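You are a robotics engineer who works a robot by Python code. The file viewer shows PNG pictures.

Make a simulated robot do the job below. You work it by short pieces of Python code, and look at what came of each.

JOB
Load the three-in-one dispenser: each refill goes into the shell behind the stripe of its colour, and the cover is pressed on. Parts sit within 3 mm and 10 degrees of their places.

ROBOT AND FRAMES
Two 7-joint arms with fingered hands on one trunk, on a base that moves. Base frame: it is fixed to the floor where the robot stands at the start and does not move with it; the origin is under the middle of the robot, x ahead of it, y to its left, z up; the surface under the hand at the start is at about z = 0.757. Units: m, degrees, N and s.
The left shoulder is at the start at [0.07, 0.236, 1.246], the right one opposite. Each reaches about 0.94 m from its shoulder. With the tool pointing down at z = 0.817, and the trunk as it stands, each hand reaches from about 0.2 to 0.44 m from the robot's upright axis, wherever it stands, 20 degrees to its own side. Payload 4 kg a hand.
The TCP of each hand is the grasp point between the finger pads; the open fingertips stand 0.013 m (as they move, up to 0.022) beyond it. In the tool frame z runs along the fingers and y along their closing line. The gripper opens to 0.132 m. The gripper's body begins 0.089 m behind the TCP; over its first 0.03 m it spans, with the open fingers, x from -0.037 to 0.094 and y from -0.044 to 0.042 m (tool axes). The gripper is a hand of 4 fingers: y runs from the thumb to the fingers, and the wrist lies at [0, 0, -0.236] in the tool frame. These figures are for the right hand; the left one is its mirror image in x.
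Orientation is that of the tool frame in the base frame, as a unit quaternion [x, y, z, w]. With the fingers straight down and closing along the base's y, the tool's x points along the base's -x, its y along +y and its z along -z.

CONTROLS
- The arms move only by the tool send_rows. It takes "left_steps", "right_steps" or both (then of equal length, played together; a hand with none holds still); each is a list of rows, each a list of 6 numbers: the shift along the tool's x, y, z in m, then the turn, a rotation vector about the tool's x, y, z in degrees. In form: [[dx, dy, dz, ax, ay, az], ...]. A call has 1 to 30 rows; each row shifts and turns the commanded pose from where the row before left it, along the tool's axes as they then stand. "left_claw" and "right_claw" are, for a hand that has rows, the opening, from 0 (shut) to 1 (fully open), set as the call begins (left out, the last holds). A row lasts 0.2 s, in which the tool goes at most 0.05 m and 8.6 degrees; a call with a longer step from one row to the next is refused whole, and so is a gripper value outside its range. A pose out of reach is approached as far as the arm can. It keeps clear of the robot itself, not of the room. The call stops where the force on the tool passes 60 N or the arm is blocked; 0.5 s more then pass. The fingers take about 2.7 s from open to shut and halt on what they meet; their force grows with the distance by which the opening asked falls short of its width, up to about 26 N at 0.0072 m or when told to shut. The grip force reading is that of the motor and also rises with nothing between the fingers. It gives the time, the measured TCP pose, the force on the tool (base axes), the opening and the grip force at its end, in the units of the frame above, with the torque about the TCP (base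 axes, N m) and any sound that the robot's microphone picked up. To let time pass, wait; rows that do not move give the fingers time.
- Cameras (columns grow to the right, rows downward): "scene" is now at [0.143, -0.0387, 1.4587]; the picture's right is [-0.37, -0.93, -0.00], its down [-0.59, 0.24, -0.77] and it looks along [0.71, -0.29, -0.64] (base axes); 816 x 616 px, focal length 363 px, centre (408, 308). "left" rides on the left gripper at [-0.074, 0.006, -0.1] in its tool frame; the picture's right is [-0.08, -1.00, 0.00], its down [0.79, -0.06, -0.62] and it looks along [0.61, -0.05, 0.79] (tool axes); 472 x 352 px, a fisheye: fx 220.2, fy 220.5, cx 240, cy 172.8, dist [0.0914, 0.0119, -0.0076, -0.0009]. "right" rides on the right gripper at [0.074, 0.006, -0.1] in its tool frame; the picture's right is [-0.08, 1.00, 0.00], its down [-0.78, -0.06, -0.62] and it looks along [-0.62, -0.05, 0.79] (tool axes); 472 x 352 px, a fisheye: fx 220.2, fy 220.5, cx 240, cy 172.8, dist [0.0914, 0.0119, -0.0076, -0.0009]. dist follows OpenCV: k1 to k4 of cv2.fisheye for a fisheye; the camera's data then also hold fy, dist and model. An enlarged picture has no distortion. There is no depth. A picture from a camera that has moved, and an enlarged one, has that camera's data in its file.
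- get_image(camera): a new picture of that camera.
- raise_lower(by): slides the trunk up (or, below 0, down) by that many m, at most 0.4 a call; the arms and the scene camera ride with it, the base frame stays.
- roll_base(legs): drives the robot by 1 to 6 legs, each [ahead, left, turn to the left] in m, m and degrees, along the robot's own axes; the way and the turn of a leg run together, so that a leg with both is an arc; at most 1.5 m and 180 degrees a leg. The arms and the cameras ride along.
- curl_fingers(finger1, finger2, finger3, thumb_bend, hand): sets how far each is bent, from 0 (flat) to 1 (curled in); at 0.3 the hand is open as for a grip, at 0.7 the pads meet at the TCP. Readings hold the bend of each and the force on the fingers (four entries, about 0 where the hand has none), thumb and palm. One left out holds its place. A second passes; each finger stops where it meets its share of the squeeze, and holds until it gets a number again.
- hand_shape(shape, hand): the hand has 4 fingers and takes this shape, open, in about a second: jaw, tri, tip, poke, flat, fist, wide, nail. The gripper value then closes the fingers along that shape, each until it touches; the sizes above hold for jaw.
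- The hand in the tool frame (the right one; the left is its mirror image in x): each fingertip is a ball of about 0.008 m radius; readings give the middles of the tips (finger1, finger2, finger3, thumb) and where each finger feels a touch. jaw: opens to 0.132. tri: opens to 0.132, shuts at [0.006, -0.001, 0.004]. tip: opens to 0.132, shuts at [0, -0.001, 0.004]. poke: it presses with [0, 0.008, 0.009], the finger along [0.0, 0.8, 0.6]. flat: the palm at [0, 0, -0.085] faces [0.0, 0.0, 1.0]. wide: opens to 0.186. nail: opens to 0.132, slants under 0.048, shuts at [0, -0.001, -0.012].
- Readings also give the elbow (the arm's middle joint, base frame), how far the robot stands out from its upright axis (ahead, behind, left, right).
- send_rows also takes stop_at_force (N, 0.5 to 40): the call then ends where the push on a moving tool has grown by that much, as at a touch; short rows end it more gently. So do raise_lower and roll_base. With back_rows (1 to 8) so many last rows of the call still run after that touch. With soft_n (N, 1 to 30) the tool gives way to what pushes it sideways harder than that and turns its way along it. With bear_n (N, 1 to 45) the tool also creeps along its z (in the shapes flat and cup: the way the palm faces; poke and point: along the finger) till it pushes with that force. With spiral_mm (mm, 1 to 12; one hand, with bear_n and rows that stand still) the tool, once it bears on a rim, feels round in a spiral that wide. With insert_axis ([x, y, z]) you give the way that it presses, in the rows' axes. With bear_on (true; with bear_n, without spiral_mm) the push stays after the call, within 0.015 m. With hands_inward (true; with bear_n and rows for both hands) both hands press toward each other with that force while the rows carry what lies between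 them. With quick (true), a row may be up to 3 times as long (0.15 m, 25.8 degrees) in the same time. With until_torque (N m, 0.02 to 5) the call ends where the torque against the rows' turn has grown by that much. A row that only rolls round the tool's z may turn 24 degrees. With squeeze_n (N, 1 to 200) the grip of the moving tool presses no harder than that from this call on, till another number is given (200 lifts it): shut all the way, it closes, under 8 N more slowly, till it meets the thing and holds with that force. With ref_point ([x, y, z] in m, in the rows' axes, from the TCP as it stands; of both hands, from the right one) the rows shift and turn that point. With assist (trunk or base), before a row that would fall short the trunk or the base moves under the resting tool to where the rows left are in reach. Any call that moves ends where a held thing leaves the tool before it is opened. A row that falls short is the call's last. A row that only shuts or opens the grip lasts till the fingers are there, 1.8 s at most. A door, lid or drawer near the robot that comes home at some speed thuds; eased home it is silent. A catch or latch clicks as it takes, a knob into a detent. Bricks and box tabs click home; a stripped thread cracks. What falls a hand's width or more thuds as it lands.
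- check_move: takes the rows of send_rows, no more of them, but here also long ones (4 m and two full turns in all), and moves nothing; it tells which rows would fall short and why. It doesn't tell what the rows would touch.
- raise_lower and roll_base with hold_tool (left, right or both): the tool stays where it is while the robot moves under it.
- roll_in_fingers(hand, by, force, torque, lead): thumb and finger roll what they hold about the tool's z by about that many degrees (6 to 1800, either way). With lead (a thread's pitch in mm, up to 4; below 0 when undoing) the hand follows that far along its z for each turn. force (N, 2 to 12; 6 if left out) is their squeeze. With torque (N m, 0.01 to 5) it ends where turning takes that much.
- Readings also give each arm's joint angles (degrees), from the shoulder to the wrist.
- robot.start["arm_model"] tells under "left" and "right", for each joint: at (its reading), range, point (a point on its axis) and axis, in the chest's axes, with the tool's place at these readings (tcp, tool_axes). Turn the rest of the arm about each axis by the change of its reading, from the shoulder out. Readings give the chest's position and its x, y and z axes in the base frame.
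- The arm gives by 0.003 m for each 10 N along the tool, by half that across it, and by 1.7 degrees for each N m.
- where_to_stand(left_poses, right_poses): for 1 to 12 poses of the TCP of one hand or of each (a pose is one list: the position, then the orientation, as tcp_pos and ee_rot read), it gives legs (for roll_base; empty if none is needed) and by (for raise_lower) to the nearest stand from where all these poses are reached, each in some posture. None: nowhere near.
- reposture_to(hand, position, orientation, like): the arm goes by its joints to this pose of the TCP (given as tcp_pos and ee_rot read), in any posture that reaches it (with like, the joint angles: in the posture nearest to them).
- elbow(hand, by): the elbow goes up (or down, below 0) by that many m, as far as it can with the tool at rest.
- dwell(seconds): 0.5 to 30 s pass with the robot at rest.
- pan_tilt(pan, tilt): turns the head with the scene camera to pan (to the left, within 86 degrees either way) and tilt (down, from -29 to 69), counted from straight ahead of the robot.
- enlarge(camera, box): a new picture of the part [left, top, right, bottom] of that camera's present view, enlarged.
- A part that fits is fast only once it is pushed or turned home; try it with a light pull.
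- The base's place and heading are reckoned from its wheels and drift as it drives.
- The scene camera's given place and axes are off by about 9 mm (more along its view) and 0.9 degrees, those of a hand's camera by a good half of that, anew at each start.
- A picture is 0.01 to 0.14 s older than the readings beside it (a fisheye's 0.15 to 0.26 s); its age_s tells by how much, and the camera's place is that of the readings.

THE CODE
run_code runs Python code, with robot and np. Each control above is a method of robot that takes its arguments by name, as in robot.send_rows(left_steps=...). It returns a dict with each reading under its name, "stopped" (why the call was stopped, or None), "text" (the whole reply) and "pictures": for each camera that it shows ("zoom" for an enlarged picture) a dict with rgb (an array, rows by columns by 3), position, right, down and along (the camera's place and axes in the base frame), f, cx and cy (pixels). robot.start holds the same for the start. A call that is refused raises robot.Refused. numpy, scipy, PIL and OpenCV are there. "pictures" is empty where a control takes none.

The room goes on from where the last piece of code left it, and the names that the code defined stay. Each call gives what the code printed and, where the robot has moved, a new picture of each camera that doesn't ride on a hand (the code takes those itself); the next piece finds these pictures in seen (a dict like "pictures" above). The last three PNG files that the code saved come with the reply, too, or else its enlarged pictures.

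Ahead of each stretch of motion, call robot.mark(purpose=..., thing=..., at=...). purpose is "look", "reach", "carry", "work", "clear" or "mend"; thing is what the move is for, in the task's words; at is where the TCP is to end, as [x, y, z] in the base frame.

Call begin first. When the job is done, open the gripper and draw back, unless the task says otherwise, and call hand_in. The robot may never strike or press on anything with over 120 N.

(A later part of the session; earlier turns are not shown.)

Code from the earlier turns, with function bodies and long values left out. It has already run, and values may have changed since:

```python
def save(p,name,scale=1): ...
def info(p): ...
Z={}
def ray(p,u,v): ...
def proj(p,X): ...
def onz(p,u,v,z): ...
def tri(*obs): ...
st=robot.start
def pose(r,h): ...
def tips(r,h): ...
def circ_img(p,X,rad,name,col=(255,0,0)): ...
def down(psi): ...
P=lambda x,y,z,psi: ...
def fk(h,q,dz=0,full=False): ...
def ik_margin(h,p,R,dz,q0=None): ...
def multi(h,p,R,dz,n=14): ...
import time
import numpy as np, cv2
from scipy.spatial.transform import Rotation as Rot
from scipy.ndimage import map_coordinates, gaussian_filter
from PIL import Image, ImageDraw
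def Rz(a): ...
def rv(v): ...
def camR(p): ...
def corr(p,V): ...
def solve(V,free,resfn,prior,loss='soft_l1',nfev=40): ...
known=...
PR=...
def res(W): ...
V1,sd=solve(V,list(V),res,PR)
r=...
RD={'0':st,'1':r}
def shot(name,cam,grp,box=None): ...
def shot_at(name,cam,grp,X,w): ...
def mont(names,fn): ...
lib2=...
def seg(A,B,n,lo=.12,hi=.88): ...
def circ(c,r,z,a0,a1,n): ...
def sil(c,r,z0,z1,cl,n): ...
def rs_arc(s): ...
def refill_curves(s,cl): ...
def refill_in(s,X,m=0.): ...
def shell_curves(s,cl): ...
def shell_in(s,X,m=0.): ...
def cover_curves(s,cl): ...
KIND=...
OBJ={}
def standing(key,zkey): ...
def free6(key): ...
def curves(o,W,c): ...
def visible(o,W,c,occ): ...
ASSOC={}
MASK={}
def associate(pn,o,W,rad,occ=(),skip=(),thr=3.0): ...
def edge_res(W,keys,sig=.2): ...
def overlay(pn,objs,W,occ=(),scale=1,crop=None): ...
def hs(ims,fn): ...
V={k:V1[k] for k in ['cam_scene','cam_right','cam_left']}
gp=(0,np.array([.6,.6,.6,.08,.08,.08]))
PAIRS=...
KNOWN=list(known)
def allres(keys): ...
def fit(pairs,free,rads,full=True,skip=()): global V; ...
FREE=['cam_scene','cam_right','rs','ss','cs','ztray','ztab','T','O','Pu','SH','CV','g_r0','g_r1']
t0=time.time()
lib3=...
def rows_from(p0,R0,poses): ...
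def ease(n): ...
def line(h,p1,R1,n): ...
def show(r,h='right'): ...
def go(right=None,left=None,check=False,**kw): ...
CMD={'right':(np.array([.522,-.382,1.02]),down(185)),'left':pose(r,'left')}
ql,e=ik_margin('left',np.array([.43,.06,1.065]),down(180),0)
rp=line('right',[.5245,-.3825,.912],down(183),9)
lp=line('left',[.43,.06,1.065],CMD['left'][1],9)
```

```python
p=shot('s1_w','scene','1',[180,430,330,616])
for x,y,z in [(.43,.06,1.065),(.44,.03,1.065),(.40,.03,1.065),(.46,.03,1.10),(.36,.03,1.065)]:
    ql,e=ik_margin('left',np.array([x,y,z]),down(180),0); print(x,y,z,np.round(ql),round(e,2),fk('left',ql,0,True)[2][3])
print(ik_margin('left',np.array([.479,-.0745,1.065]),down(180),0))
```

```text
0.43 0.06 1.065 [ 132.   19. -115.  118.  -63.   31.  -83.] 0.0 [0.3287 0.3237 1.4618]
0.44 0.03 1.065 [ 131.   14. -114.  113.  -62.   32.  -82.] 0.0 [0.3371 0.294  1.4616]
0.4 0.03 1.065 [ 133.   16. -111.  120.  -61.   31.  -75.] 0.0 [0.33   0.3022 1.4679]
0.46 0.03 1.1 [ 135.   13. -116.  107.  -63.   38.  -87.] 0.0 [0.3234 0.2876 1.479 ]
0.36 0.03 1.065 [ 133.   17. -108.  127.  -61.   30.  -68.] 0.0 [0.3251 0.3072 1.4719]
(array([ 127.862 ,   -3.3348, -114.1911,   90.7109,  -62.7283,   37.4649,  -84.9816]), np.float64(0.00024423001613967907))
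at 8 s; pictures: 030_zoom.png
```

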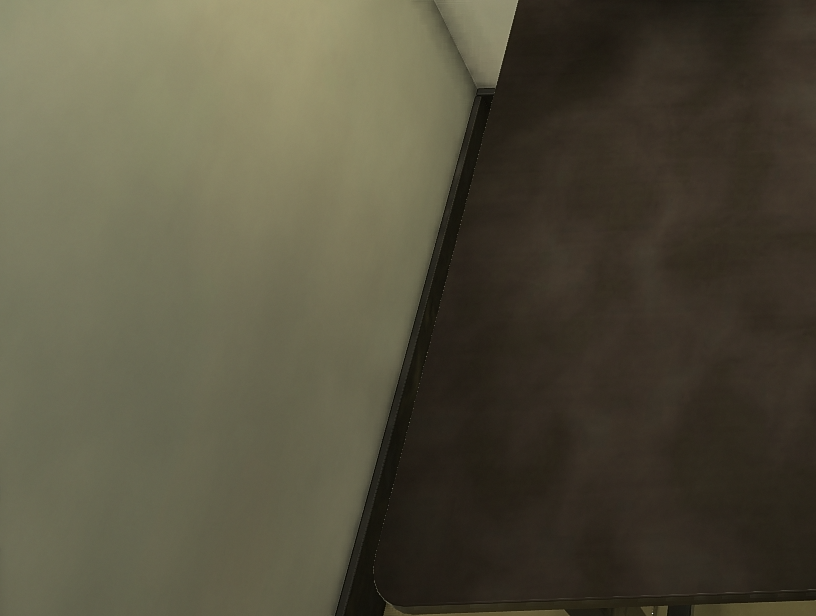

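```python
c=corr(Z['s1_w'],V)
for z in [0.06,0.1,0.15]:
    A=onz(c,477,89,z);B=onz(c,334,614,z); print(z,A,B,'y at x=.33',B[1]+(B[1]-A[1])/(B[0]-A[0])*(.33-B[0]))
print(onz(c,518,0,.757),onz(c,374,560,.757))
cL=corr(Z['L0'],V)
print('left cam',onz(cL,148,2,.1),onz(cL,120,118,.1))
```

```text
0.06 [1.0849 0.1816 0.06  ] [0.6162 0.3758 0.06  ] y at x=.33 0.49431481825435003
0.1 [1.0585 0.1757 0.1   ] [0.603  0.3643 0.1   ] y at x=.33 0.47743086632639664
0.15 [1.0254 0.1682 0.15  ] [0.5865 0.35   0.15  ] y at x=.33 0.4563259264164551
[0.6775 0.0439 0.757 ] [0.4001 0.1579 0.757 ]
left cam [0.6332 0.334  0.1   ] [0.0604 0.5543 0.1   ]
at 8 s; pictures: none, as the robot has not moved
```

```python
rp=line('right',[.5245,-.3825,.912],down(183),9); lp=line('left',[.43,.045,1.065],CMD['left'][1],9)
r=go(rp,lp,right_claw=0.28); RD['2']=r; show(r); print(r['left_tcp_pos'],r['left_elbow'])
p=shot('R2','right','2'); info(p); shot('S2','scene','2')
shot_at('r2_t','right','2',[.524,-.382,.86],150)
shot_at('r2_f','right','2',pose(r,'right')[0]+[0,0,-.008],120)
shot_at('s2_t','scene','2',[.524,-.382,.87],110)
save(Z['R2'],'a.png',2); mont(['r2_t','r2_f'],'b.png'); save(Z['s2_t'],'c.png')
```

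```text
right_steps 9 max step 0.0153 0.28
left_steps 9 max step 0.0182 0.0
t 10.8 stopped None
  right tcp_pos [0.5233, -0.382, 0.9128]
  right ee_rot [-0.026, 1.0, 0.0, -0.001]
  right force [-0.2, -0.8, -0.1]
  right wrist_torque [-0.01, -0.03, 0.0]
  right gripper_width 0.0374
  right finger_force 0.0
  right finger forces [0.0, 0.1, 0.0, 0.1, 0.1, 0.1]
  right fingertips [[0.0232, 0.1026, -0.012], [0.0, 0.0251, 0.0055], [-0.0229, 0.1031, -0.0123], [0.0001, -0.0285, 0.0027]]
  right joint angles [115.4, 54.1, -131.0, 98.6, -68.2, 11.4, 38.4]
  right elbow [0.2803, -0.5017, 1.3222]
  chest [0.0051, -0.0016, 1.2464] []
[0.4298, 0.0471, 1.0659] [0.3285, 0.3094, 1.464]
{'position': [0.4504, -0.3801, 1.0139], 'right': [0.0252, 0.9997, 0.0008], 'down': [0.7881, -0.0204, 0.6152], 'along': [0.615, -0.0148, -0.7884], 'f': 220.2, 'cx': 240.0, 'cy': 172.8, 'fy': 220.5, 'dist': [0.0914, 0.0119, -0.0076, -0.0009], 'model': 'fisheye', 'age_s': 0.192, 'cam': 'right', 'grp': 'r2'}
at 11 s; pictures: scene, a.png, b.png, c.png
```

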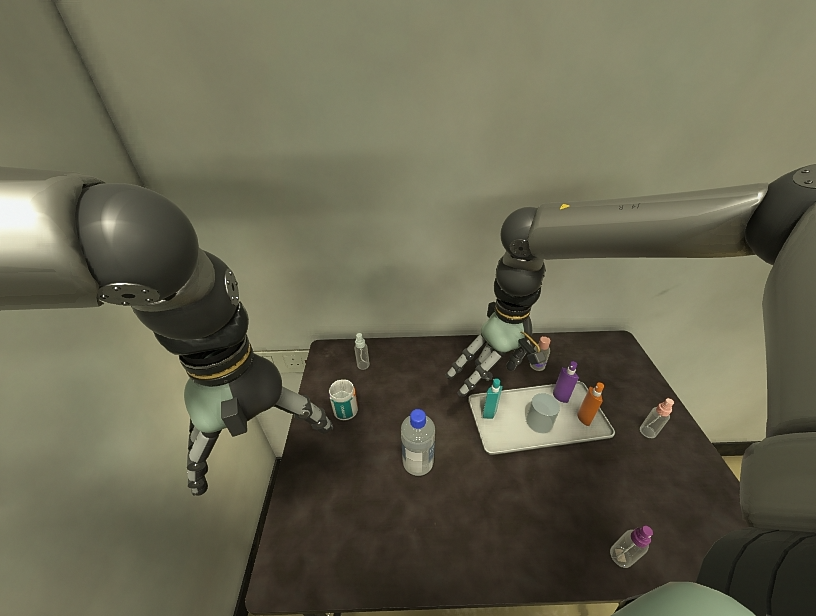

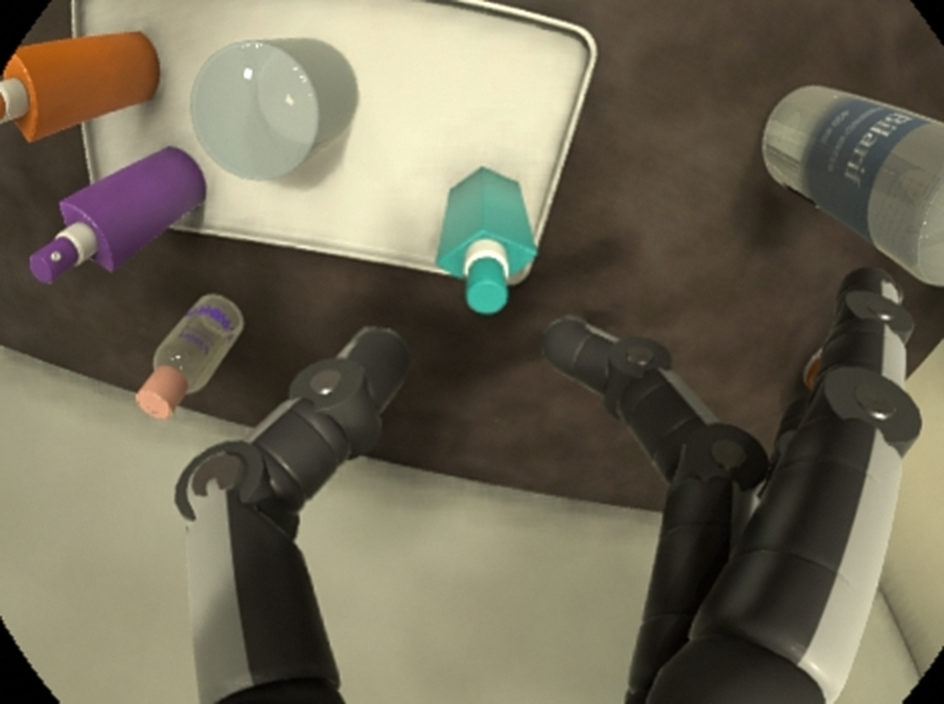

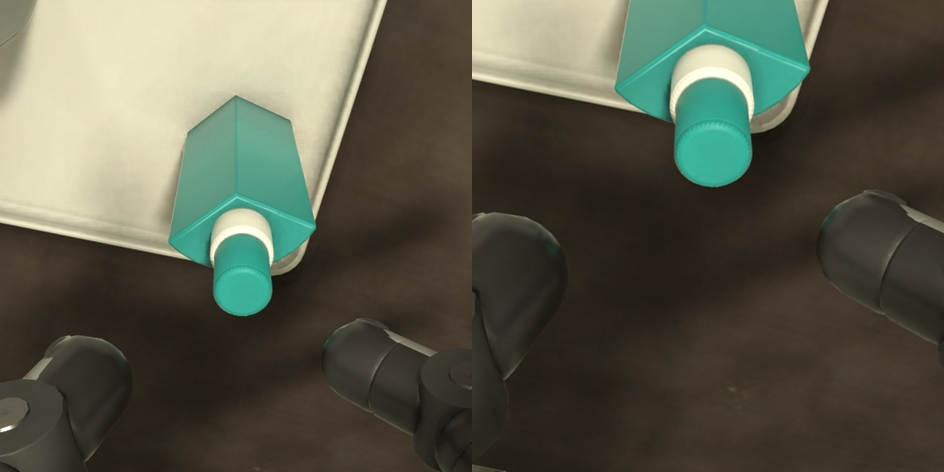

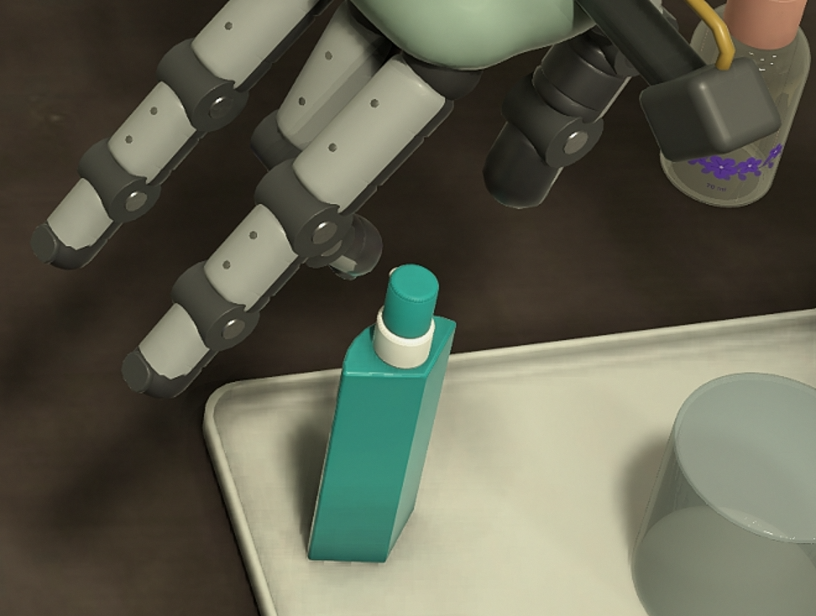

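```python
def crop(pn,box,s):
    im=Image.fromarray(Z[pn]['rgb'].astype(np.uint8)).crop(box); im=im.resize((im.width*s,im.height*s),Image.BICUBIC)
    a=np.array(im).astype(float); a=np.clip(255*(a/255)**.7*1.2,0,255).astype(np.uint8); im=Image.fromarray(a); d=ImageDraw.Draw(im)
    for x in range((box[0]//10+1)*10,box[2],10): d.line([((x-box[0])*s,0),((x-box[0])*s,5)],fill=(255,255,0)); d.text(((x-box[0])*s-8,6),str(x),fill=(255,255,0))
    for y in range((box[1]//10+1)*10,box[3],10): d.line([(0,(y-box[1])*s),(5,(y-box[1])*s)],fill=(255,255,0)); d.text((7,(y-box[1])*s-5),str(y),fill=(255,255,0))
    return np.array(im)
hs([crop('r2_t',(40,320,150,430),5),crop('r2_t',(305,305,415,415),5)],'a.png')
hs([crop('s2_t',(300,190,410,300),5),crop('s2_t',(465,115,575,225),5)],'b.png')
hs([crop('s2_t',(15,185,125,295),5),crop('s2_t',(105,310,215,420),5)],'c.png')
for n in ['r2_t','s2_t']: print(n,proj(corr(Z[n],V),tips(r,'right')))
```

```text
r2_t [[963.0649 242.8317]
 [369.1769 349.3944]
 [815.0375 471.3113]
 [ 90.3931 381.7084]]
s2_t [[165.8948 384.6643]
 [355.1926 253.7549]
 [ 65.8311 256.5366]
 [516.0384 176.8093]]
at 11 s; pictures: a.png, b.png, c.png
```

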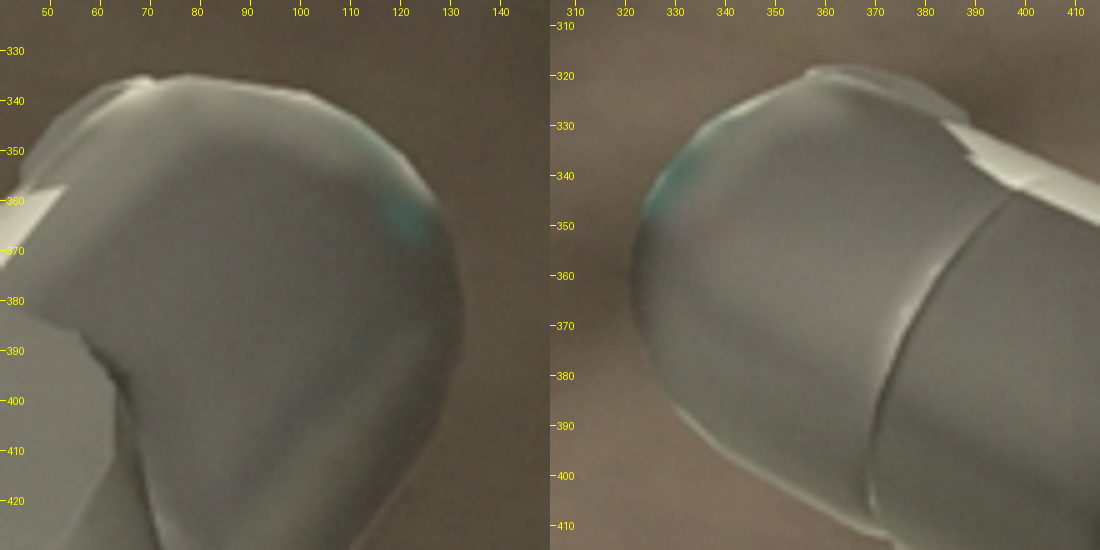

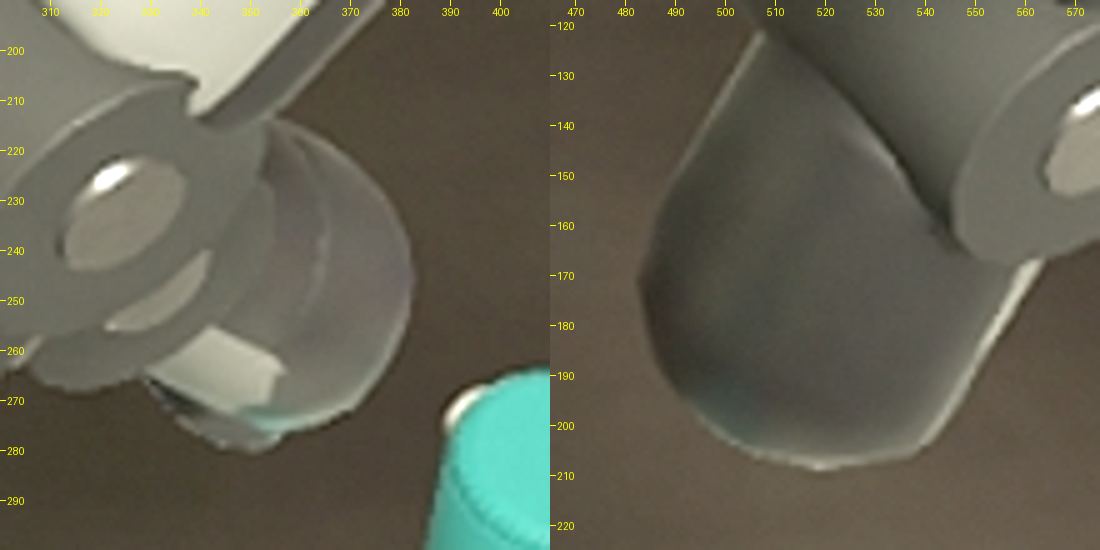

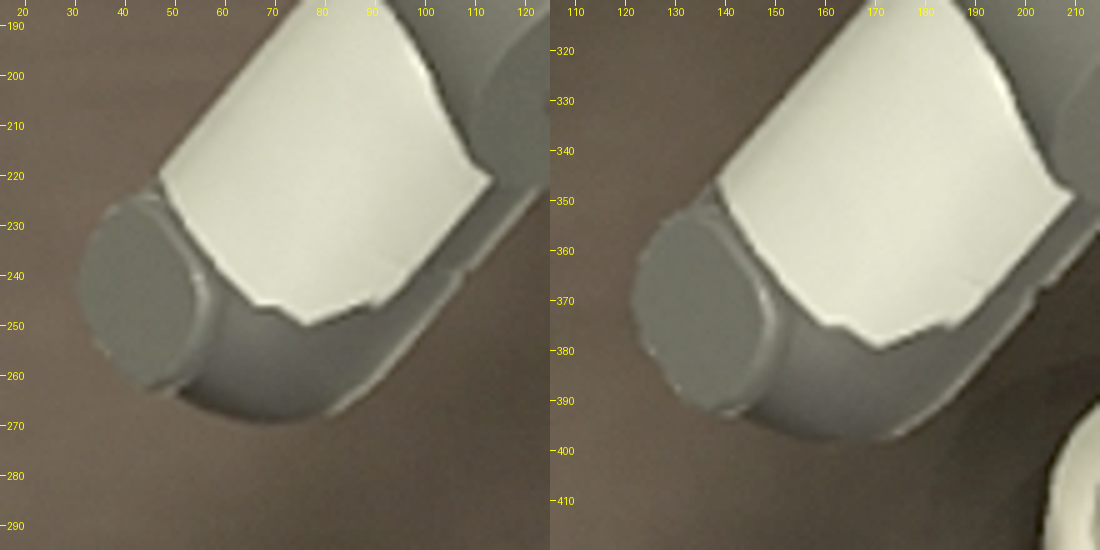

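```python
CMDS={'0':pose(st,'right'),'1':(np.array([.522,-.382,1.02]),down(185)),'2':(np.array([.5245,-.3825,.912]),down(183))}
Ms=[Rot.from_matrix(CMDS[g][1].as_matrix().T@camR(Z['R'+g])) for g in '012']
RM=Rot.concatenate(Ms).mean().as_matrix(); TM=np.array([.074,.006,-.1]); print(RM,[np.round((m*Rot.from_matrix(RM).inv()).as_rotvec(degrees=True),2) for m in Ms])
def hand(W,g):
    p=Z['R'+g]; e=W.get('g_r'+g,np.zeros(6)); R=rv(e[3:])@camR(p)@RM.T
    return (np.array(p['position'])-R@TM)*1000+e[:3],R
def newgrp(g,r,cmd=True):
    RD[g]=r
    if g not in CMDS: CMDS[g]=CMD['right']
    pp,Rp=hand({},g); pr,Rr=pose(r,'right'); pc,Rc=CMDS[g]
    ps=[pp,pr*1000]+([pc*1000] if cmd else []); Rs=[Rot.from_matrix(Rp),Rr]+([Rc] if cmd else [])
    Rm=Rot.concatenate(Rs).mean(); w=(Rm*Rs[0].inv()).as_rotvec(degrees=True)
    m=np.r_[np.mean(ps,0)+(Rm.as_matrix()-Rp)@TM*1000-pp,w]
    PR['g_r'+g]=(m,np.array([.6,.6,.6,.1,.1,.1])); V['g_r'+g]=m.copy()
    PR['g_s'+g]=(0,np.array([.8,.8,.8,.1,.1,.1])); V['g_s'+g]=np.zeros(6)
    print('grp',g,'pic-cmd',np.round(pp-pc*1000,1),'read-cmd',np.round((pr-pc)*1000,1))
for g in '012': newgrp(g,RD[g],g!='0')
PR['g_r0']=(PR['g_r0'][0],np.array([2,2,2,.3,.3,.3]))
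TIPS=[('r2_t',87.7,381,'2',3,2),('r2_t',360.5,359.5,'2',1,2),('s2_t',352,245.5,'2',1,2),('s2_t',517.5,173.5,'2',3,2),('s2_t',70,238.5,'2',2,4),('s2_t',163,366,'2',0,4),
 ('s_rh',184,574,'0',0,5),('s_rh',133,523,'0',1,5),('s_rh',84,476,'0',2,5),('s_rh',488,398,'0',3,4)]
KNOWN=[k for k in known if k[0]=='s_lh']
def tipres(W):
    r=[]
    for a,u,w,g,i,s in TIPS:
        p,R=hand(W,g); X=p/1000+R@np.array(RD[g]['right_fingertips'][i]); r.append((proj(corr(Z[a],W),X)[0]-[u,w])/s)
    for a,u,w,X in KNOWN: r.append((proj(corr(Z[a],W),X)[0]-[u,w])/8)
    return np.concatenate(r)
def allres(keys): return lambda W:np.r_[edge_res(W,keys,.3),tipres(W)]
PAIRS+=[('r2_t','T',()),('s2_t','T',())]
FREE=['cam_scene','cam_right','rs','ss','cs','ztray','ztab','T','O','Pu','SH','CV','g_r0','g_r1','g_r2','g_s0','g_s2']
fit([('r2_t','T',())],['g_r2'],[2.5,1.2],False); fit([('s2_t','T',())],['g_s2'],[2.5,1.2],False)
fit(PAIRS,FREE,[1.2,.8]); print(np.round(tipres(V),1))
p,R=hand(V,'2'); print('hand',p,'pump top in tool',R.T@(np.r_[V['T'][:2],V['ztray'][0]+V['rs'][8]]-p))
hs([overlay('r2_t',['T'],V),overlay('s2_t',['T'],V)],'a.png')
```

```text
[[-0.0775 -0.7853 -0.6143]
 [ 0.997  -0.0611 -0.0477]
 [-0.0001 -0.6161  0.7876]] [array([ 0.09, -0.01,  0.04]), array([-0.04, -0.06, -0.04]), array([-0.05,  0.07, -0.  ])]
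grp 0 pic-cmd [-0.9 -2.1  0.3] read-cmd [0. 0. 0.]
grp 1 pic-cmd [0.2 0.3 0.1] read-cmd [ 0.1  0.2 -0.4]
grp 2 pic-cmd [-0.   0.4  1.8] read-cmd [-1.2  0.5  0.8]
g_r2 [-0.45 -1.57 -0.19  0.04 -0.06 -0.16] [0.26 0.18 0.25 0.05 0.06 0.09]
[(('r2_t', 'T'), 105, 0.55)]
g_s2 [ 0.2  -0.63 -0.35 -0.03  0.04  0.09] [0.67 0.64 0.56 0.04 0.04 0.07]
[(('s2_t', 'T'), 117, 0.47)]
cam_scene [-12.5   -7.7   -9.56   1.15   1.18   1.67] [1.6  1.16 2.39 0.09 0.13 0.13]
cam_right [ 1.28 -7.65  4.5   0.05 -0.79  0.86] [0.4  0.34 0.84 0.08 0.13 0.15]
rs [ 12.12   0.08  20.01  10.54  89.53   7.74 102.03   6.93 118.04] [0.08 0.05 0.07 0.07 0.29 0.04 0.34 0.04 0.38]
ss [25.81 76.75 28.43 67.84 71.99] [0.09 0.26 0.1  3.   0.25]
cs [27.82 66.61] [0.1  0.32]
ztray [762.71] [0.87]
ztab [759.39] [0.9]
T [ 523.06 -380.85    2.79] [0.65 0.52 0.21]
O [ 428.65 -566.37   81.51] [0.9  0.89 0.27]
Pu [ 495.39 -559.07  108.8 ] [0.87 0.81 0.31]
SH [671.8  -85.97 162.96] [1.13 1.12 0.32]
CV [ 462.92 -470.4     0.  ] [ 0.73  0.66 10.  ]
g_r0 [ 2.43  0.36 -1.22  0.37  0.5  -0.08] [0.66 0.69 0.5  0.08 0.09 0.09]
g_r1 [-0.21  0.72 -0.91 -0.12 -0.   -0.08] [0.45 0.43 0.46 0.07 0.08 0.09]
g_r2 [-0.49 -0.77 -0.82  0.04  0.01 -0.13] [0.45 0.43 0.45 0.08 0.08 0.1 ]
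g_s0 [ 0.49 -0.56  0.73  0.38  0.29  0.37] [0.73 0.72 0.69 0.07 0.07 0.08]
g_s2 [-0.1   1.07 -0.37  0.31  0.16  0.23] [0.74 0.72 0.69 0.07 0.07 0.08]
[(('s_op', 'O'), 107, 0.53), (('s_op', 'Pu'), 97, 0.83), (('s_t', 'T'), 117, 0.62), (('s_t', 'CV'), 55, 1.01), (('s_s', 'SH'), 98, 0.65), (('r_op', 'O'), 85, 0.84), (('r_op', 'Pu'), 89, 0.79), (('r_t', 'T'), 87, 0.58), (('r_s', 'SH'), 95, 0.58), (('r1_t', 'T'), 75, 1.47), (('r1_op', 'O'), 85, 0.8), (('r1_op', 'Pu'), 92, 0.73), (('r1_s', 'SH'), 68, 1.6), (('r1_c', 'CV'), 55, 0.97), (('r2_t', 'T'), 105, 0.57), (('s2_t', 'T'), 117, 0.59)]
[ 0.8  3.   0.5 -0.8  2.9  0.3  0.5 -1.3 -0.2  1.9  1.4  1.8  0.4 -1.3  0.1 -0.5 -0.1 -0.  -1.5 -1.7  0.3  2.8  1.1  1.2]
hand [ 523.9764 -383.0125  912.9718] pump top in tool [ 0.7679  2.1547 32.2253]
at 11 s; pictures: a.png
```

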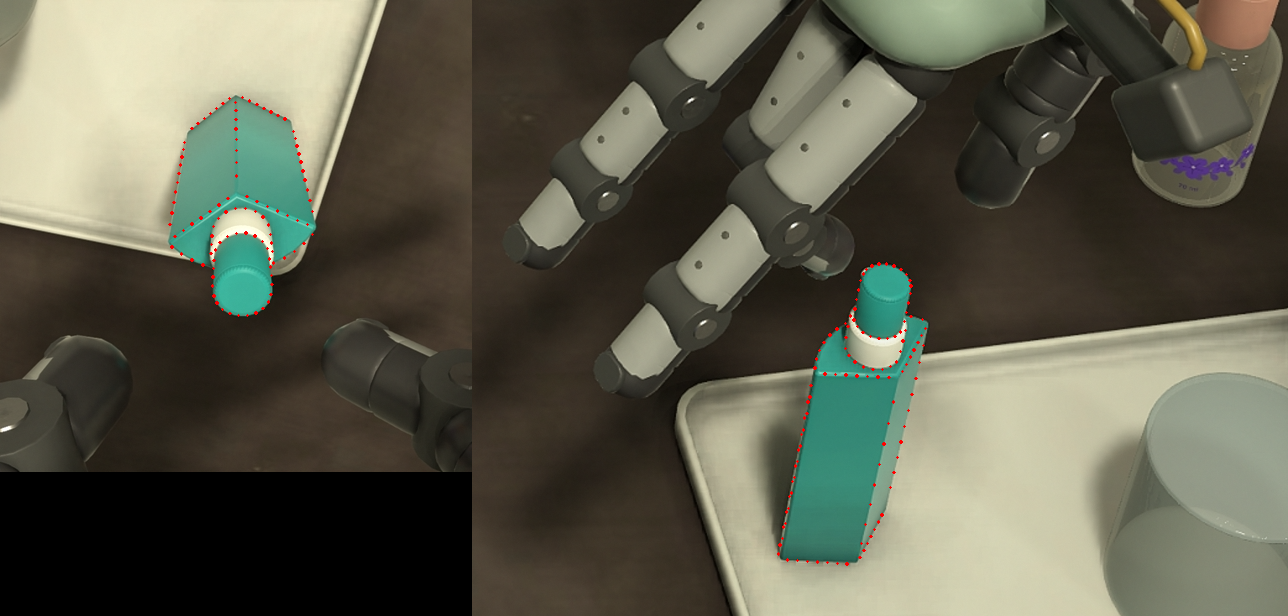

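```python
PR['cam_scene']=(0,np.array([9,9,13,.9,.9,.9])); PR['cam_right']=(0,np.array([5,5,7,.5,.5,.5])); PR['cam_left']=PR['cam_right']
fit([('r1_t','T',()),('r1_op','O',()),('r1_op','Pu',()),('r1_s','SH',())],['g_r1'],[2.5,1.5],False)
fit(PAIRS,FREE,[2,1.2,.8,.6]); print(np.round(tipres(V),1))
p,R=hand(V,'2'); print('hand',p,'pump top in tool',R.T@(np.r_[V['T'][:2],V['ztray'][0]+V['rs'][8]]-p))
for n in ['S0','S1','S2']: print(Z[n]['position'],Z[n]['along'],Z[n]['right'])
hs([overlay('r2_t',['T'],V),overlay('r1_t',['T'],V),overlay('r1_s',['SH'],V)],'a.png')
```

```text
g_r1 [ 1.56 -0.78 -0.67 -0.07  0.13 -0.21] [0.14 0.1  0.06 0.02 0.03 0.01]
[(('r1_t', 'T'), 106, 0.94), (('r1_op', 'O'), 96, 1.04), (('r1_op', 'Pu'), 96, 0.97), (('r1_s', 'SH'), 78, 0.72)]
cam_scene [-13.09 -12.3   -9.31   0.72   1.2    1.98] [1.88 1.16 2.55 0.09 0.16 0.15]
cam_right [ 2.16 -7.62  5.13  0.3  -1.12  1.36] [0.43 0.33 0.83 0.08 0.15 0.18]
rs [ 12.    -0.03  19.89  10.79  90.13   7.79 102.77   6.78 119.  ] [0.07 0.05 0.07 0.06 0.3  0.04 0.35 0.03 0.39]
ss [25.83 77.43 28.46 68.   72.33] [0.09 0.27 0.1  3.   0.26]
cs [28.73 64.55] [0.1  0.31]
ztray [762.03] [0.88]
ztab [757.88] [0.91]
T [ 521.61 -379.84    2.62] [0.64 0.51 0.24]
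O [ 425.97 -564.32   81.64] [0.97 0.93 0.28]
Pu [ 492.8  -557.3   108.96] [0.94 0.82 0.32]
SH [673.4  -85.78 161.81] [1.26 1.25 0.31]
CV [ 461.04 -470.44   -0.  ] [ 0.75  0.67 10.  ]
g_r0 [-2.95  4.32 -1.37 -0.   -0.07 -0.02] [0.7  0.72 0.5  0.08 0.09 0.09]
g_r1 [ 0.87 -0.32 -0.55 -0.05  0.06 -0.1 ] [0.45 0.43 0.47 0.07 0.08 0.09]
g_r2 [-1.17 -0.05 -0.89  0.01  0.03 -0.07] [0.45 0.43 0.45 0.08 0.08 0.09]
g_s0 [ 0.18 -0.64  0.57  0.32  0.2   0.3 ] [0.74 0.72 0.69 0.07 0.07 0.08]
g_s2 [ 0.05  0.89 -0.38  0.23  0.13  0.21] [0.74 0.72 0.69 0.07 0.07 0.08]
[(('s_op', 'O'), 107, 0.56), (('s_op', 'Pu'), 97, 0.48), (('s_t', 'T'), 117, 0.41), (('s_t', 'CV'), 54, 0.37), (('s_s', 'SH'), 98, 0.34), (('r_op', 'O'), 94, 0.35), (('r_op', 'Pu'), 94, 0.38), (('r_t', 'T'), 97, 0.72), (('r_s', 'SH'), 96, 0.48), (('r1_t', 'T'), 106, 0.56), (('r1_op', 'O'), 96, 0.46), (('r1_op', 'Pu'), 97, 0.46), (('r1_s', 'SH'), 80, 0.3), (('r1_c', 'CV'), 56, 0.36), (('r2_t', 'T'), 105, 0.44), (('s2_t', 'T'), 117, 0.39)]
[ 0.2  5.   0.4 -0.   2.4  0.1 -0.2 -2.2 -0.3  2.4  1.4  2.4  0.5  0.6  0.2  1.3 -0.2  1.5 -1.  -1.2  0.7  4.   1.2  1.8]
hand [ 523.273  -382.2575  912.8892] pump top in tool [ 1.4898  2.4646 31.8575]
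[ 0.143  -0.0387  1.4587] [ 0.7132 -0.2864 -0.6398] [-0.3733 -0.9277 -0.0008]
[ 0.1435 -0.0381  1.4582] [ 0.7129 -0.2867 -0.6399] [-0.3733 -0.9277 -0.0003]
[ 0.1434 -0.0373  1.4598] [ 0.713  -0.287  -0.6397] [-0.3733 -0.9277  0.0002]
at 11 s; pictures: a.png
```

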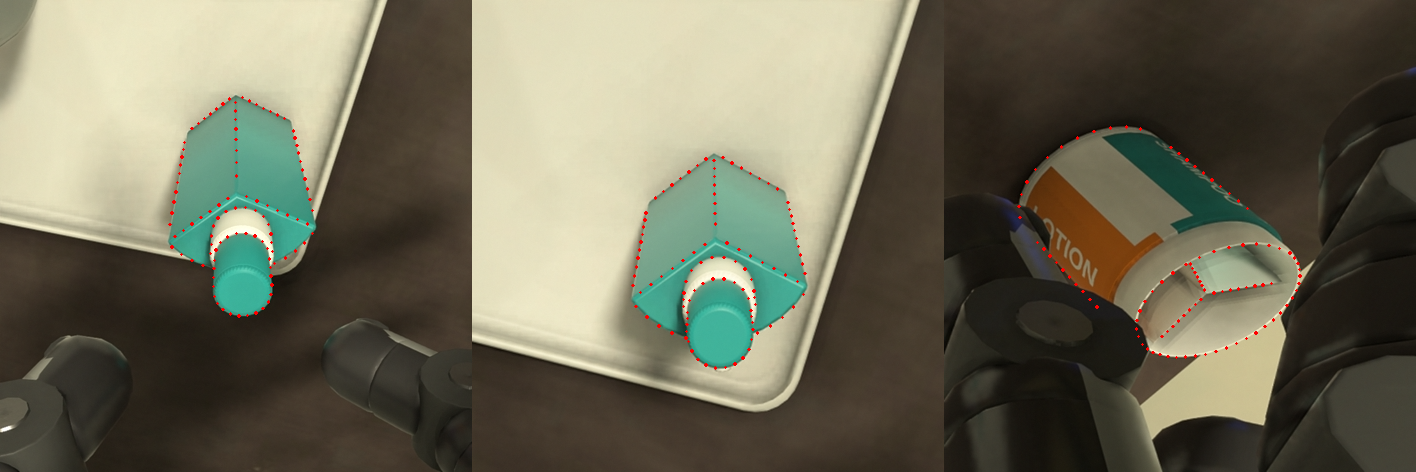

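```python
cr,cs_=corr(Z['r2_t'],V),corr(Z['s2_t'],V)
p,R=hand(V,'2')
for nm,a,b in [('thumb',(87.7,381),(517.5,173.5)),('finger',(360.5,359.5),(352,245.5))]:
    X,e=tri((cr,*a),(cs_,*b)); print(nm,X*1000,e,R.T@(X*1000-p))
print(RD['2']['right_fingertips'])
```

```text
thumb [ 524.5951 -411.3683  907.585 ] [0.0004, 0.0004] [  0.1618 -29.1456   5.2751]
finger [ 523.5139 -356.958   905.6958] [0.0002, 0.0002] [-1.5474 25.2468  7.2163]
[[0.0232, 0.1026, -0.012], [0.0, 0.0251, 0.0055], [-0.0229, 0.1031, -0.0123], [0.0001, -0.0285, 0.0027]]
at 11 s; pictures: none, as the robot has not moved
```

```python
pc,Rc=CMD['right']; tgt=pc+Rc.apply([.0018,.0032,.0358]); print(tgt)
r=go(line('right',tgt,down(182.6),5),right_claw=0.19); show(r)
def look(g,r,cmd=True):
    shot('R'+g,'right',g); shot('S'+g,'scene',g); newgrp(g,r,cmd)
    V['g_s'+g]=V['g_s2'].copy()
look('3',r)
shot_at('r3_t','right','3',[.522,-.380,.85],150)
shot_at('s3_t','scene','3',[.522,-.380,.85],110)
fit([('r3_t','T',())],['g_r3'],[2,1,.6],False,skip=['h1','h2']); fit([('s3_t','T',())],['g_s3'],[2,1,.6],False)
p,R=hand(V,'3'); print('hand',p,'pump top in tool',R.T@(np.r_[V['T'][:2],V['ztray'][0]+V['rs'][8]]-p))
hs([overlay('r3_t',['T'],V,scale=1.3),overlay('s3_t',['T'],V)],'a.png')
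```

```text
[ 0.5225 -0.3794  0.8762]
right_steps 5 max step 0.0091 0.1
t 12.1 stopped None
  right tcp_pos [0.5212, -0.3793, 0.8758]
  right ee_rot [-0.021, 1.0, 0.001, -0.002]
  right force [-0.5, 0.0, 0.0]
  right wrist_torque [-0.03, 0.0, 0.01]
  right gripper_width 0.0248
  right finger_force 0.0
  right finger forces [0.0, 0.1, 0.0, 0.0, 0.0, 0.0]
  right fingertips [[0.0232, 0.1026, -0.012], [-0.0002, 0.0201, 0.0047], [-0.0234, 0.102, -0.0116], [0.001, -0.0211, 0.0037]]
  right joint angles [108.3, 54.4, -127.4, 97.2, -66.6, 7.8, 38.4]
  right elbow [0.2855, -0.5018, 1.2975]
  chest [0.0052, -0.0017, 1.2462] []
grp 3 pic-cmd [-0.4 -0.6 -0.4] read-cmd [-1.3  0.1 -0.4]
g_r3 [-0.5   0.91  3.19  0.07  0.05 -0.04] [0.23 0.17 0.17 0.05 0.06 0.09]
[(('r3_t', 'T'), 97, 0.58)]
g_s3 [ 0.3   0.61 -0.05  0.27  0.15  0.2 ] [0.67 0.63 0.55 0.04 0.04 0.06]
[(('s3_t', 'T'), 114, 0.43)]
hand [ 521.5517 -379.0007  878.9333] pump top in tool [-0.0132 -0.8391 -2.1052]
at 12 s; pictures: scene, a.png
```

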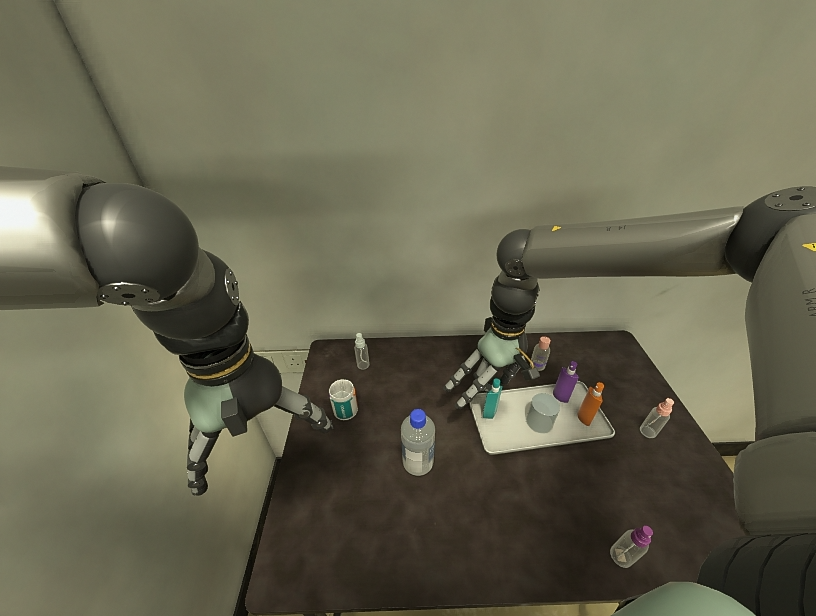

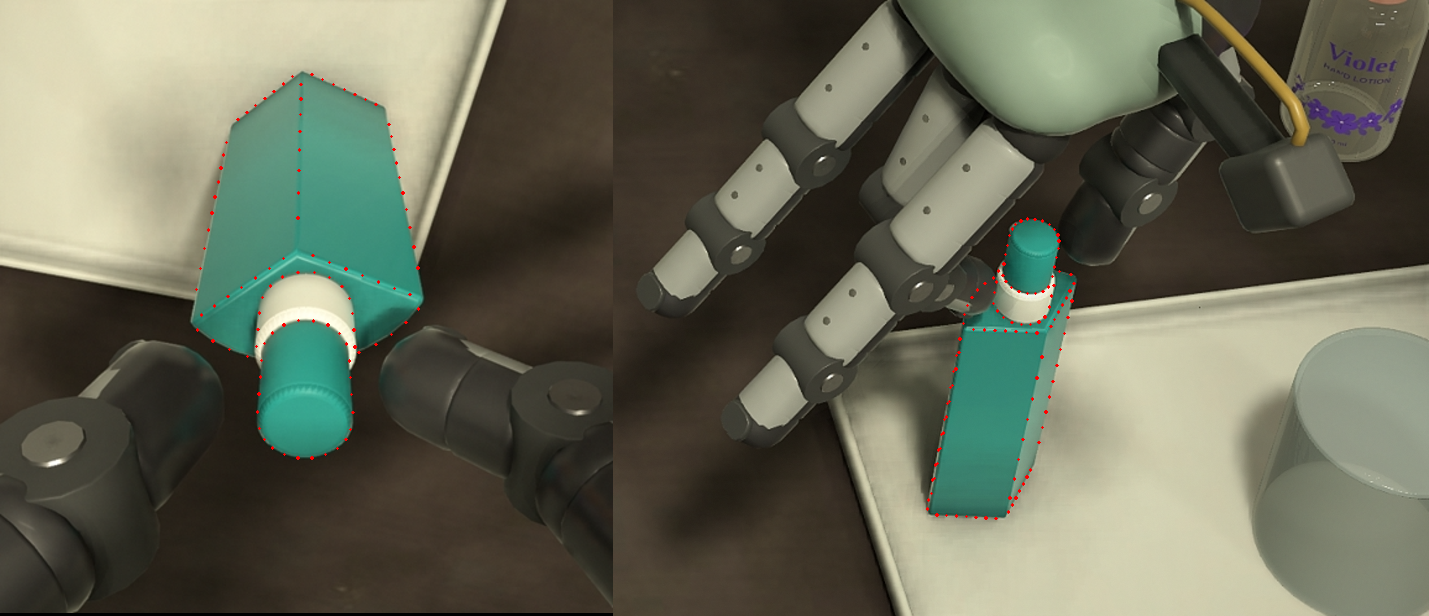

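```python
hs([crop('r3_t',(70,245,190,365),5),crop('r3_t',(280,235,400,355),5)],'a.png')
hs([crop('s3_t',(310,230,420,340),5),crop('s3_t',(425,175,535,285),5)],'b.png')
MASK['s3_t']=[[(300,250),(385,250),(385,320),(300,320)]]
PAIRS+=[('r3_t','T',()),('s3_t','T',())]; FREE+=['g_r3','g_s3']
fit(PAIRS,FREE,[.8,.6]); print(np.round(tipres(V),1))
p,R=hand(V,'3'); print('hand',p,'pump top in tool',R.T@(np.r_[V['T'][:2],V['ztray'][0]+V['rs'][8]]-p))
```

```text
cam_scene [-16.58 -12.82 -10.59   0.68   1.4    2.22] [1.87 1.13 2.62 0.08 0.16 0.15]
cam_right [ 2.56 -7.6   4.26  0.33 -1.31  1.68] [0.43 0.33 0.86 0.07 0.14 0.18]
rs [ 12.05  -0.08  19.98  10.84  90.42   7.8  103.09   6.81 119.38] [0.07 0.05 0.07 0.06 0.31 0.04 0.36 0.03 0.4 ]
ss [25.92 77.71 28.57 67.99 72.59] [0.09 0.27 0.1  3.   0.26]
cs [28.84 64.78] [0.1  0.32]
ztray [760.76] [0.83]
ztab [756.63] [0.87]
T [ 521.51 -380.05    2.45] [0.61 0.46 0.22]
O [ 424.46 -564.65   81.24] [0.97 0.9  0.28]
Pu [ 491.56 -557.98  108.6 ] [0.93 0.79 0.32]
SH [675.52 -85.8  161.46] [1.25 1.22 0.31]
CV [ 460.18 -470.61    0.  ] [ 0.73  0.63 10.  ]
g_r0 [-3.83  3.93 -2.06 -0.04 -0.09  0.02] [0.67 0.67 0.48 0.07 0.08 0.09]
g_r1 [ 1.06 -0.52 -1.23 -0.09  0.04 -0.06] [0.39 0.37 0.45 0.07 0.07 0.09]
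g_r2 [-1.2  -0.18 -1.66 -0.01 -0.   -0.1 ] [0.41 0.37 0.4  0.07 0.08 0.09]
g_s0 [ 0.13 -0.83  0.67  0.25  0.18  0.27] [0.71 0.69 0.63 0.06 0.06 0.08]
g_s2 [-0.01  0.57 -0.22  0.18  0.11  0.17] [0.72 0.7  0.67 0.07 0.07 0.08]
g_r3 [-0.3   0.66  1.85  0.06  0.02  0.02] [0.4  0.37 0.41 0.07 0.08 0.1 ]
g_s3 [ 0.14  0.56 -0.24  0.2   0.1   0.14] [0.72 0.71 0.67 0.07 0.07 0.08]
[(('s_op', 'O'), 107, 0.64), (('s_op', 'Pu'), 97, 0.49), (('s_t', 'T'), 117, 0.36), (('s_t', 'CV'), 54, 0.31), (('s_s', 'SH'), 98, 0.33), (('r_op', 'O'), 94, 0.33), (('r_op', 'Pu'), 94, 0.39), (('r_t', 'T'), 97, 0.65), (('r_s', 'SH'), 96, 0.5), (('r1_t', 'T'), 106, 0.59), (('r1_op', 'O'), 96, 0.47), (('r1_op', 'Pu'), 97, 0.47), (('r1_s', 'SH'), 80, 0.31), (('r1_c', 'CV'), 56, 0.33), (('r2_t', 'T'), 105, 0.4), (('s2_t', 'T'), 117, 0.43), (('r3_t', 'T'), 105, 0.49), (('s3_t', 'T'), 107, 0.41)]
[ 0.9  5.5 -0.  -0.2  2.6 -0.  -0.7 -2.5  0.1  2.7  2.   2.5  0.8  0.7  0.4  1.4 -0.   1.7 -1.7 -1.4  1.6  4.4  1.8  2. ]
hand [ 521.8037 -379.2022  877.6356] pump top in tool [ 0.3319 -0.8268 -2.5083]
at 12 s; pictures: a.png, b.png
```

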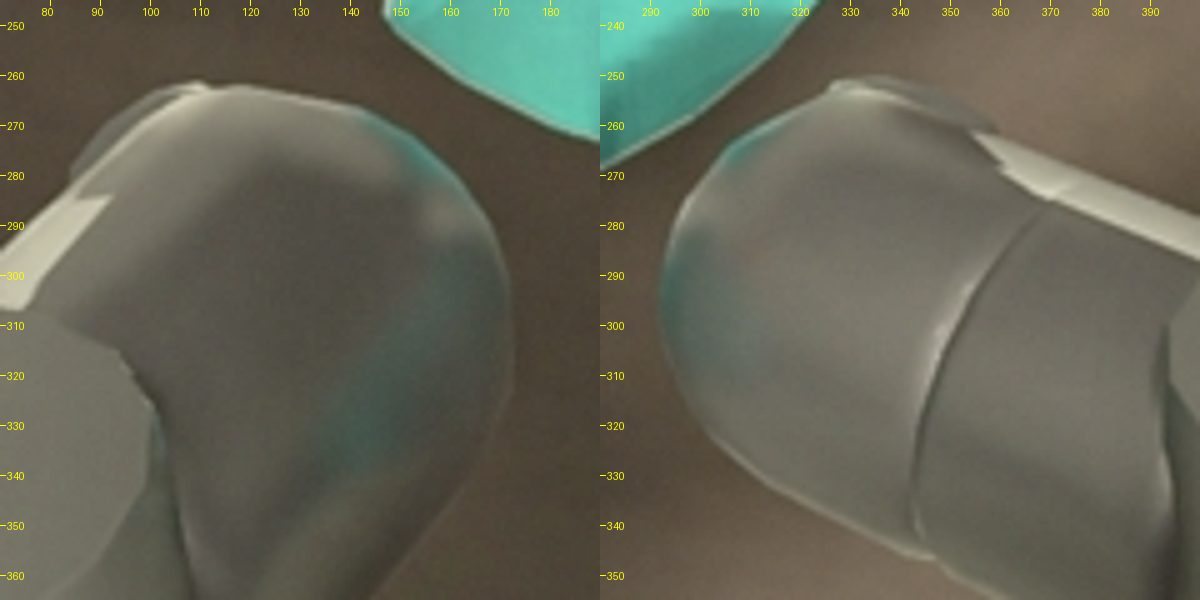

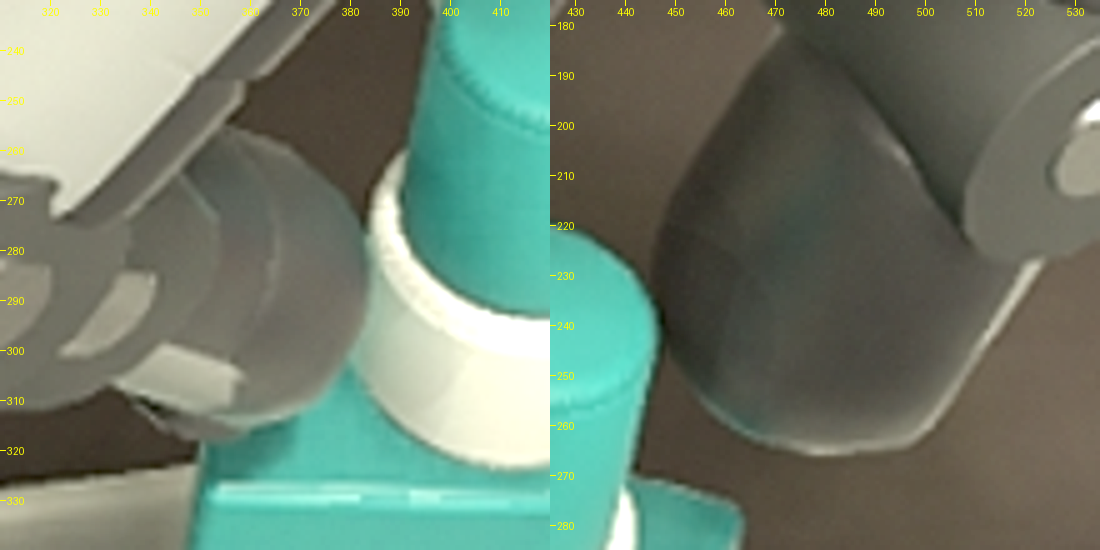

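```python
cr,cs_=corr(Z['r3_t'],V),corr(Z['s3_t'],V)
top=np.r_[V['T'][:2],V['ztray'][0]+V['rs'][8]]
for nm,a,b in [('thumb',(127.5,308),(480,231.5)),('finger',(331.5,294),(354,285))]:
    X,e=tri((cr,*a),(cs_,*b)); print(nm,X*1000,e,'tool',R.T@(X*1000-p),'rel pump top',R.T@(X*1000-top))
```

```text
thumb [ 521.3473 -400.8399  872.56  ] [0.0003, 0.0003] tool [  1.3593 -21.6092   5.0358] rel pump top [  1.0274 -20.7824   7.5441]
finger [ 523.9627 -360.8257  867.8229] [0.0008, 0.0008] tool [-2.9635 18.2485  9.8414] rel pump top [-3.2954 19.0753 12.3497]
at 12 s; pictures: none, as the robot has not moved
```

```python
r=go([CMD['right']],right_claw=0.0,squeeze_n=7.5); show(r)
look('4',r)
shot_at('r4_t','right','4',[.522,-.380,.85],150)
shot_at('s4_t','scene','4',[.522,-.380,.85],110)
V['g_r4']=V['g_r4']+(V['g_r3']-PR['g_r3'][0])
hs([overlay('r4_t',['T'],V,scale=1.3),overlay('s4_t',['T'],V)],'a.png')
```

```text
right_steps 1 max step 0.0 0.0
t 13.6 stopped None
  right tcp_pos [0.5212, -0.3792, 0.8758]
  right ee_rot [-0.021, 1.0, 0.001, -0.002]
  right force [0.1, 0.1, -0.7]
  right wrist_torque [0.01, -0.01, -0.06]
  right gripper_width 0.0109
  right finger_force 7.7
  right finger forces [0.1, 6.6, 0.0, 0.0, 6.6, 0.0]
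  right fingertips [[0.0233, 0.0912, -0.0034], [-0.0003, 0.0122, 0.0045], [-0.0229, 0.0898, -0.0015], [0.0001, -0.0144, 0.004]]
  right joint angles [108.3, 54.4, -127.5, 97.2, -66.6, 7.7, 38.4]
  right elbow [0.2859, -0.5044, 1.2975]
  chest [0.0052, -0.0017, 1.2462] ['left_mean force: [0.02, 0.11, 0.09]', 'right_mean force: [0.26, -0.1, 0.07]']
grp 4 pic-cmd [-0.4 -0.6 -0.4] read-cmd [-1.3  0.2 -0.4]
at 14 s; pictures: scene, a.png
```

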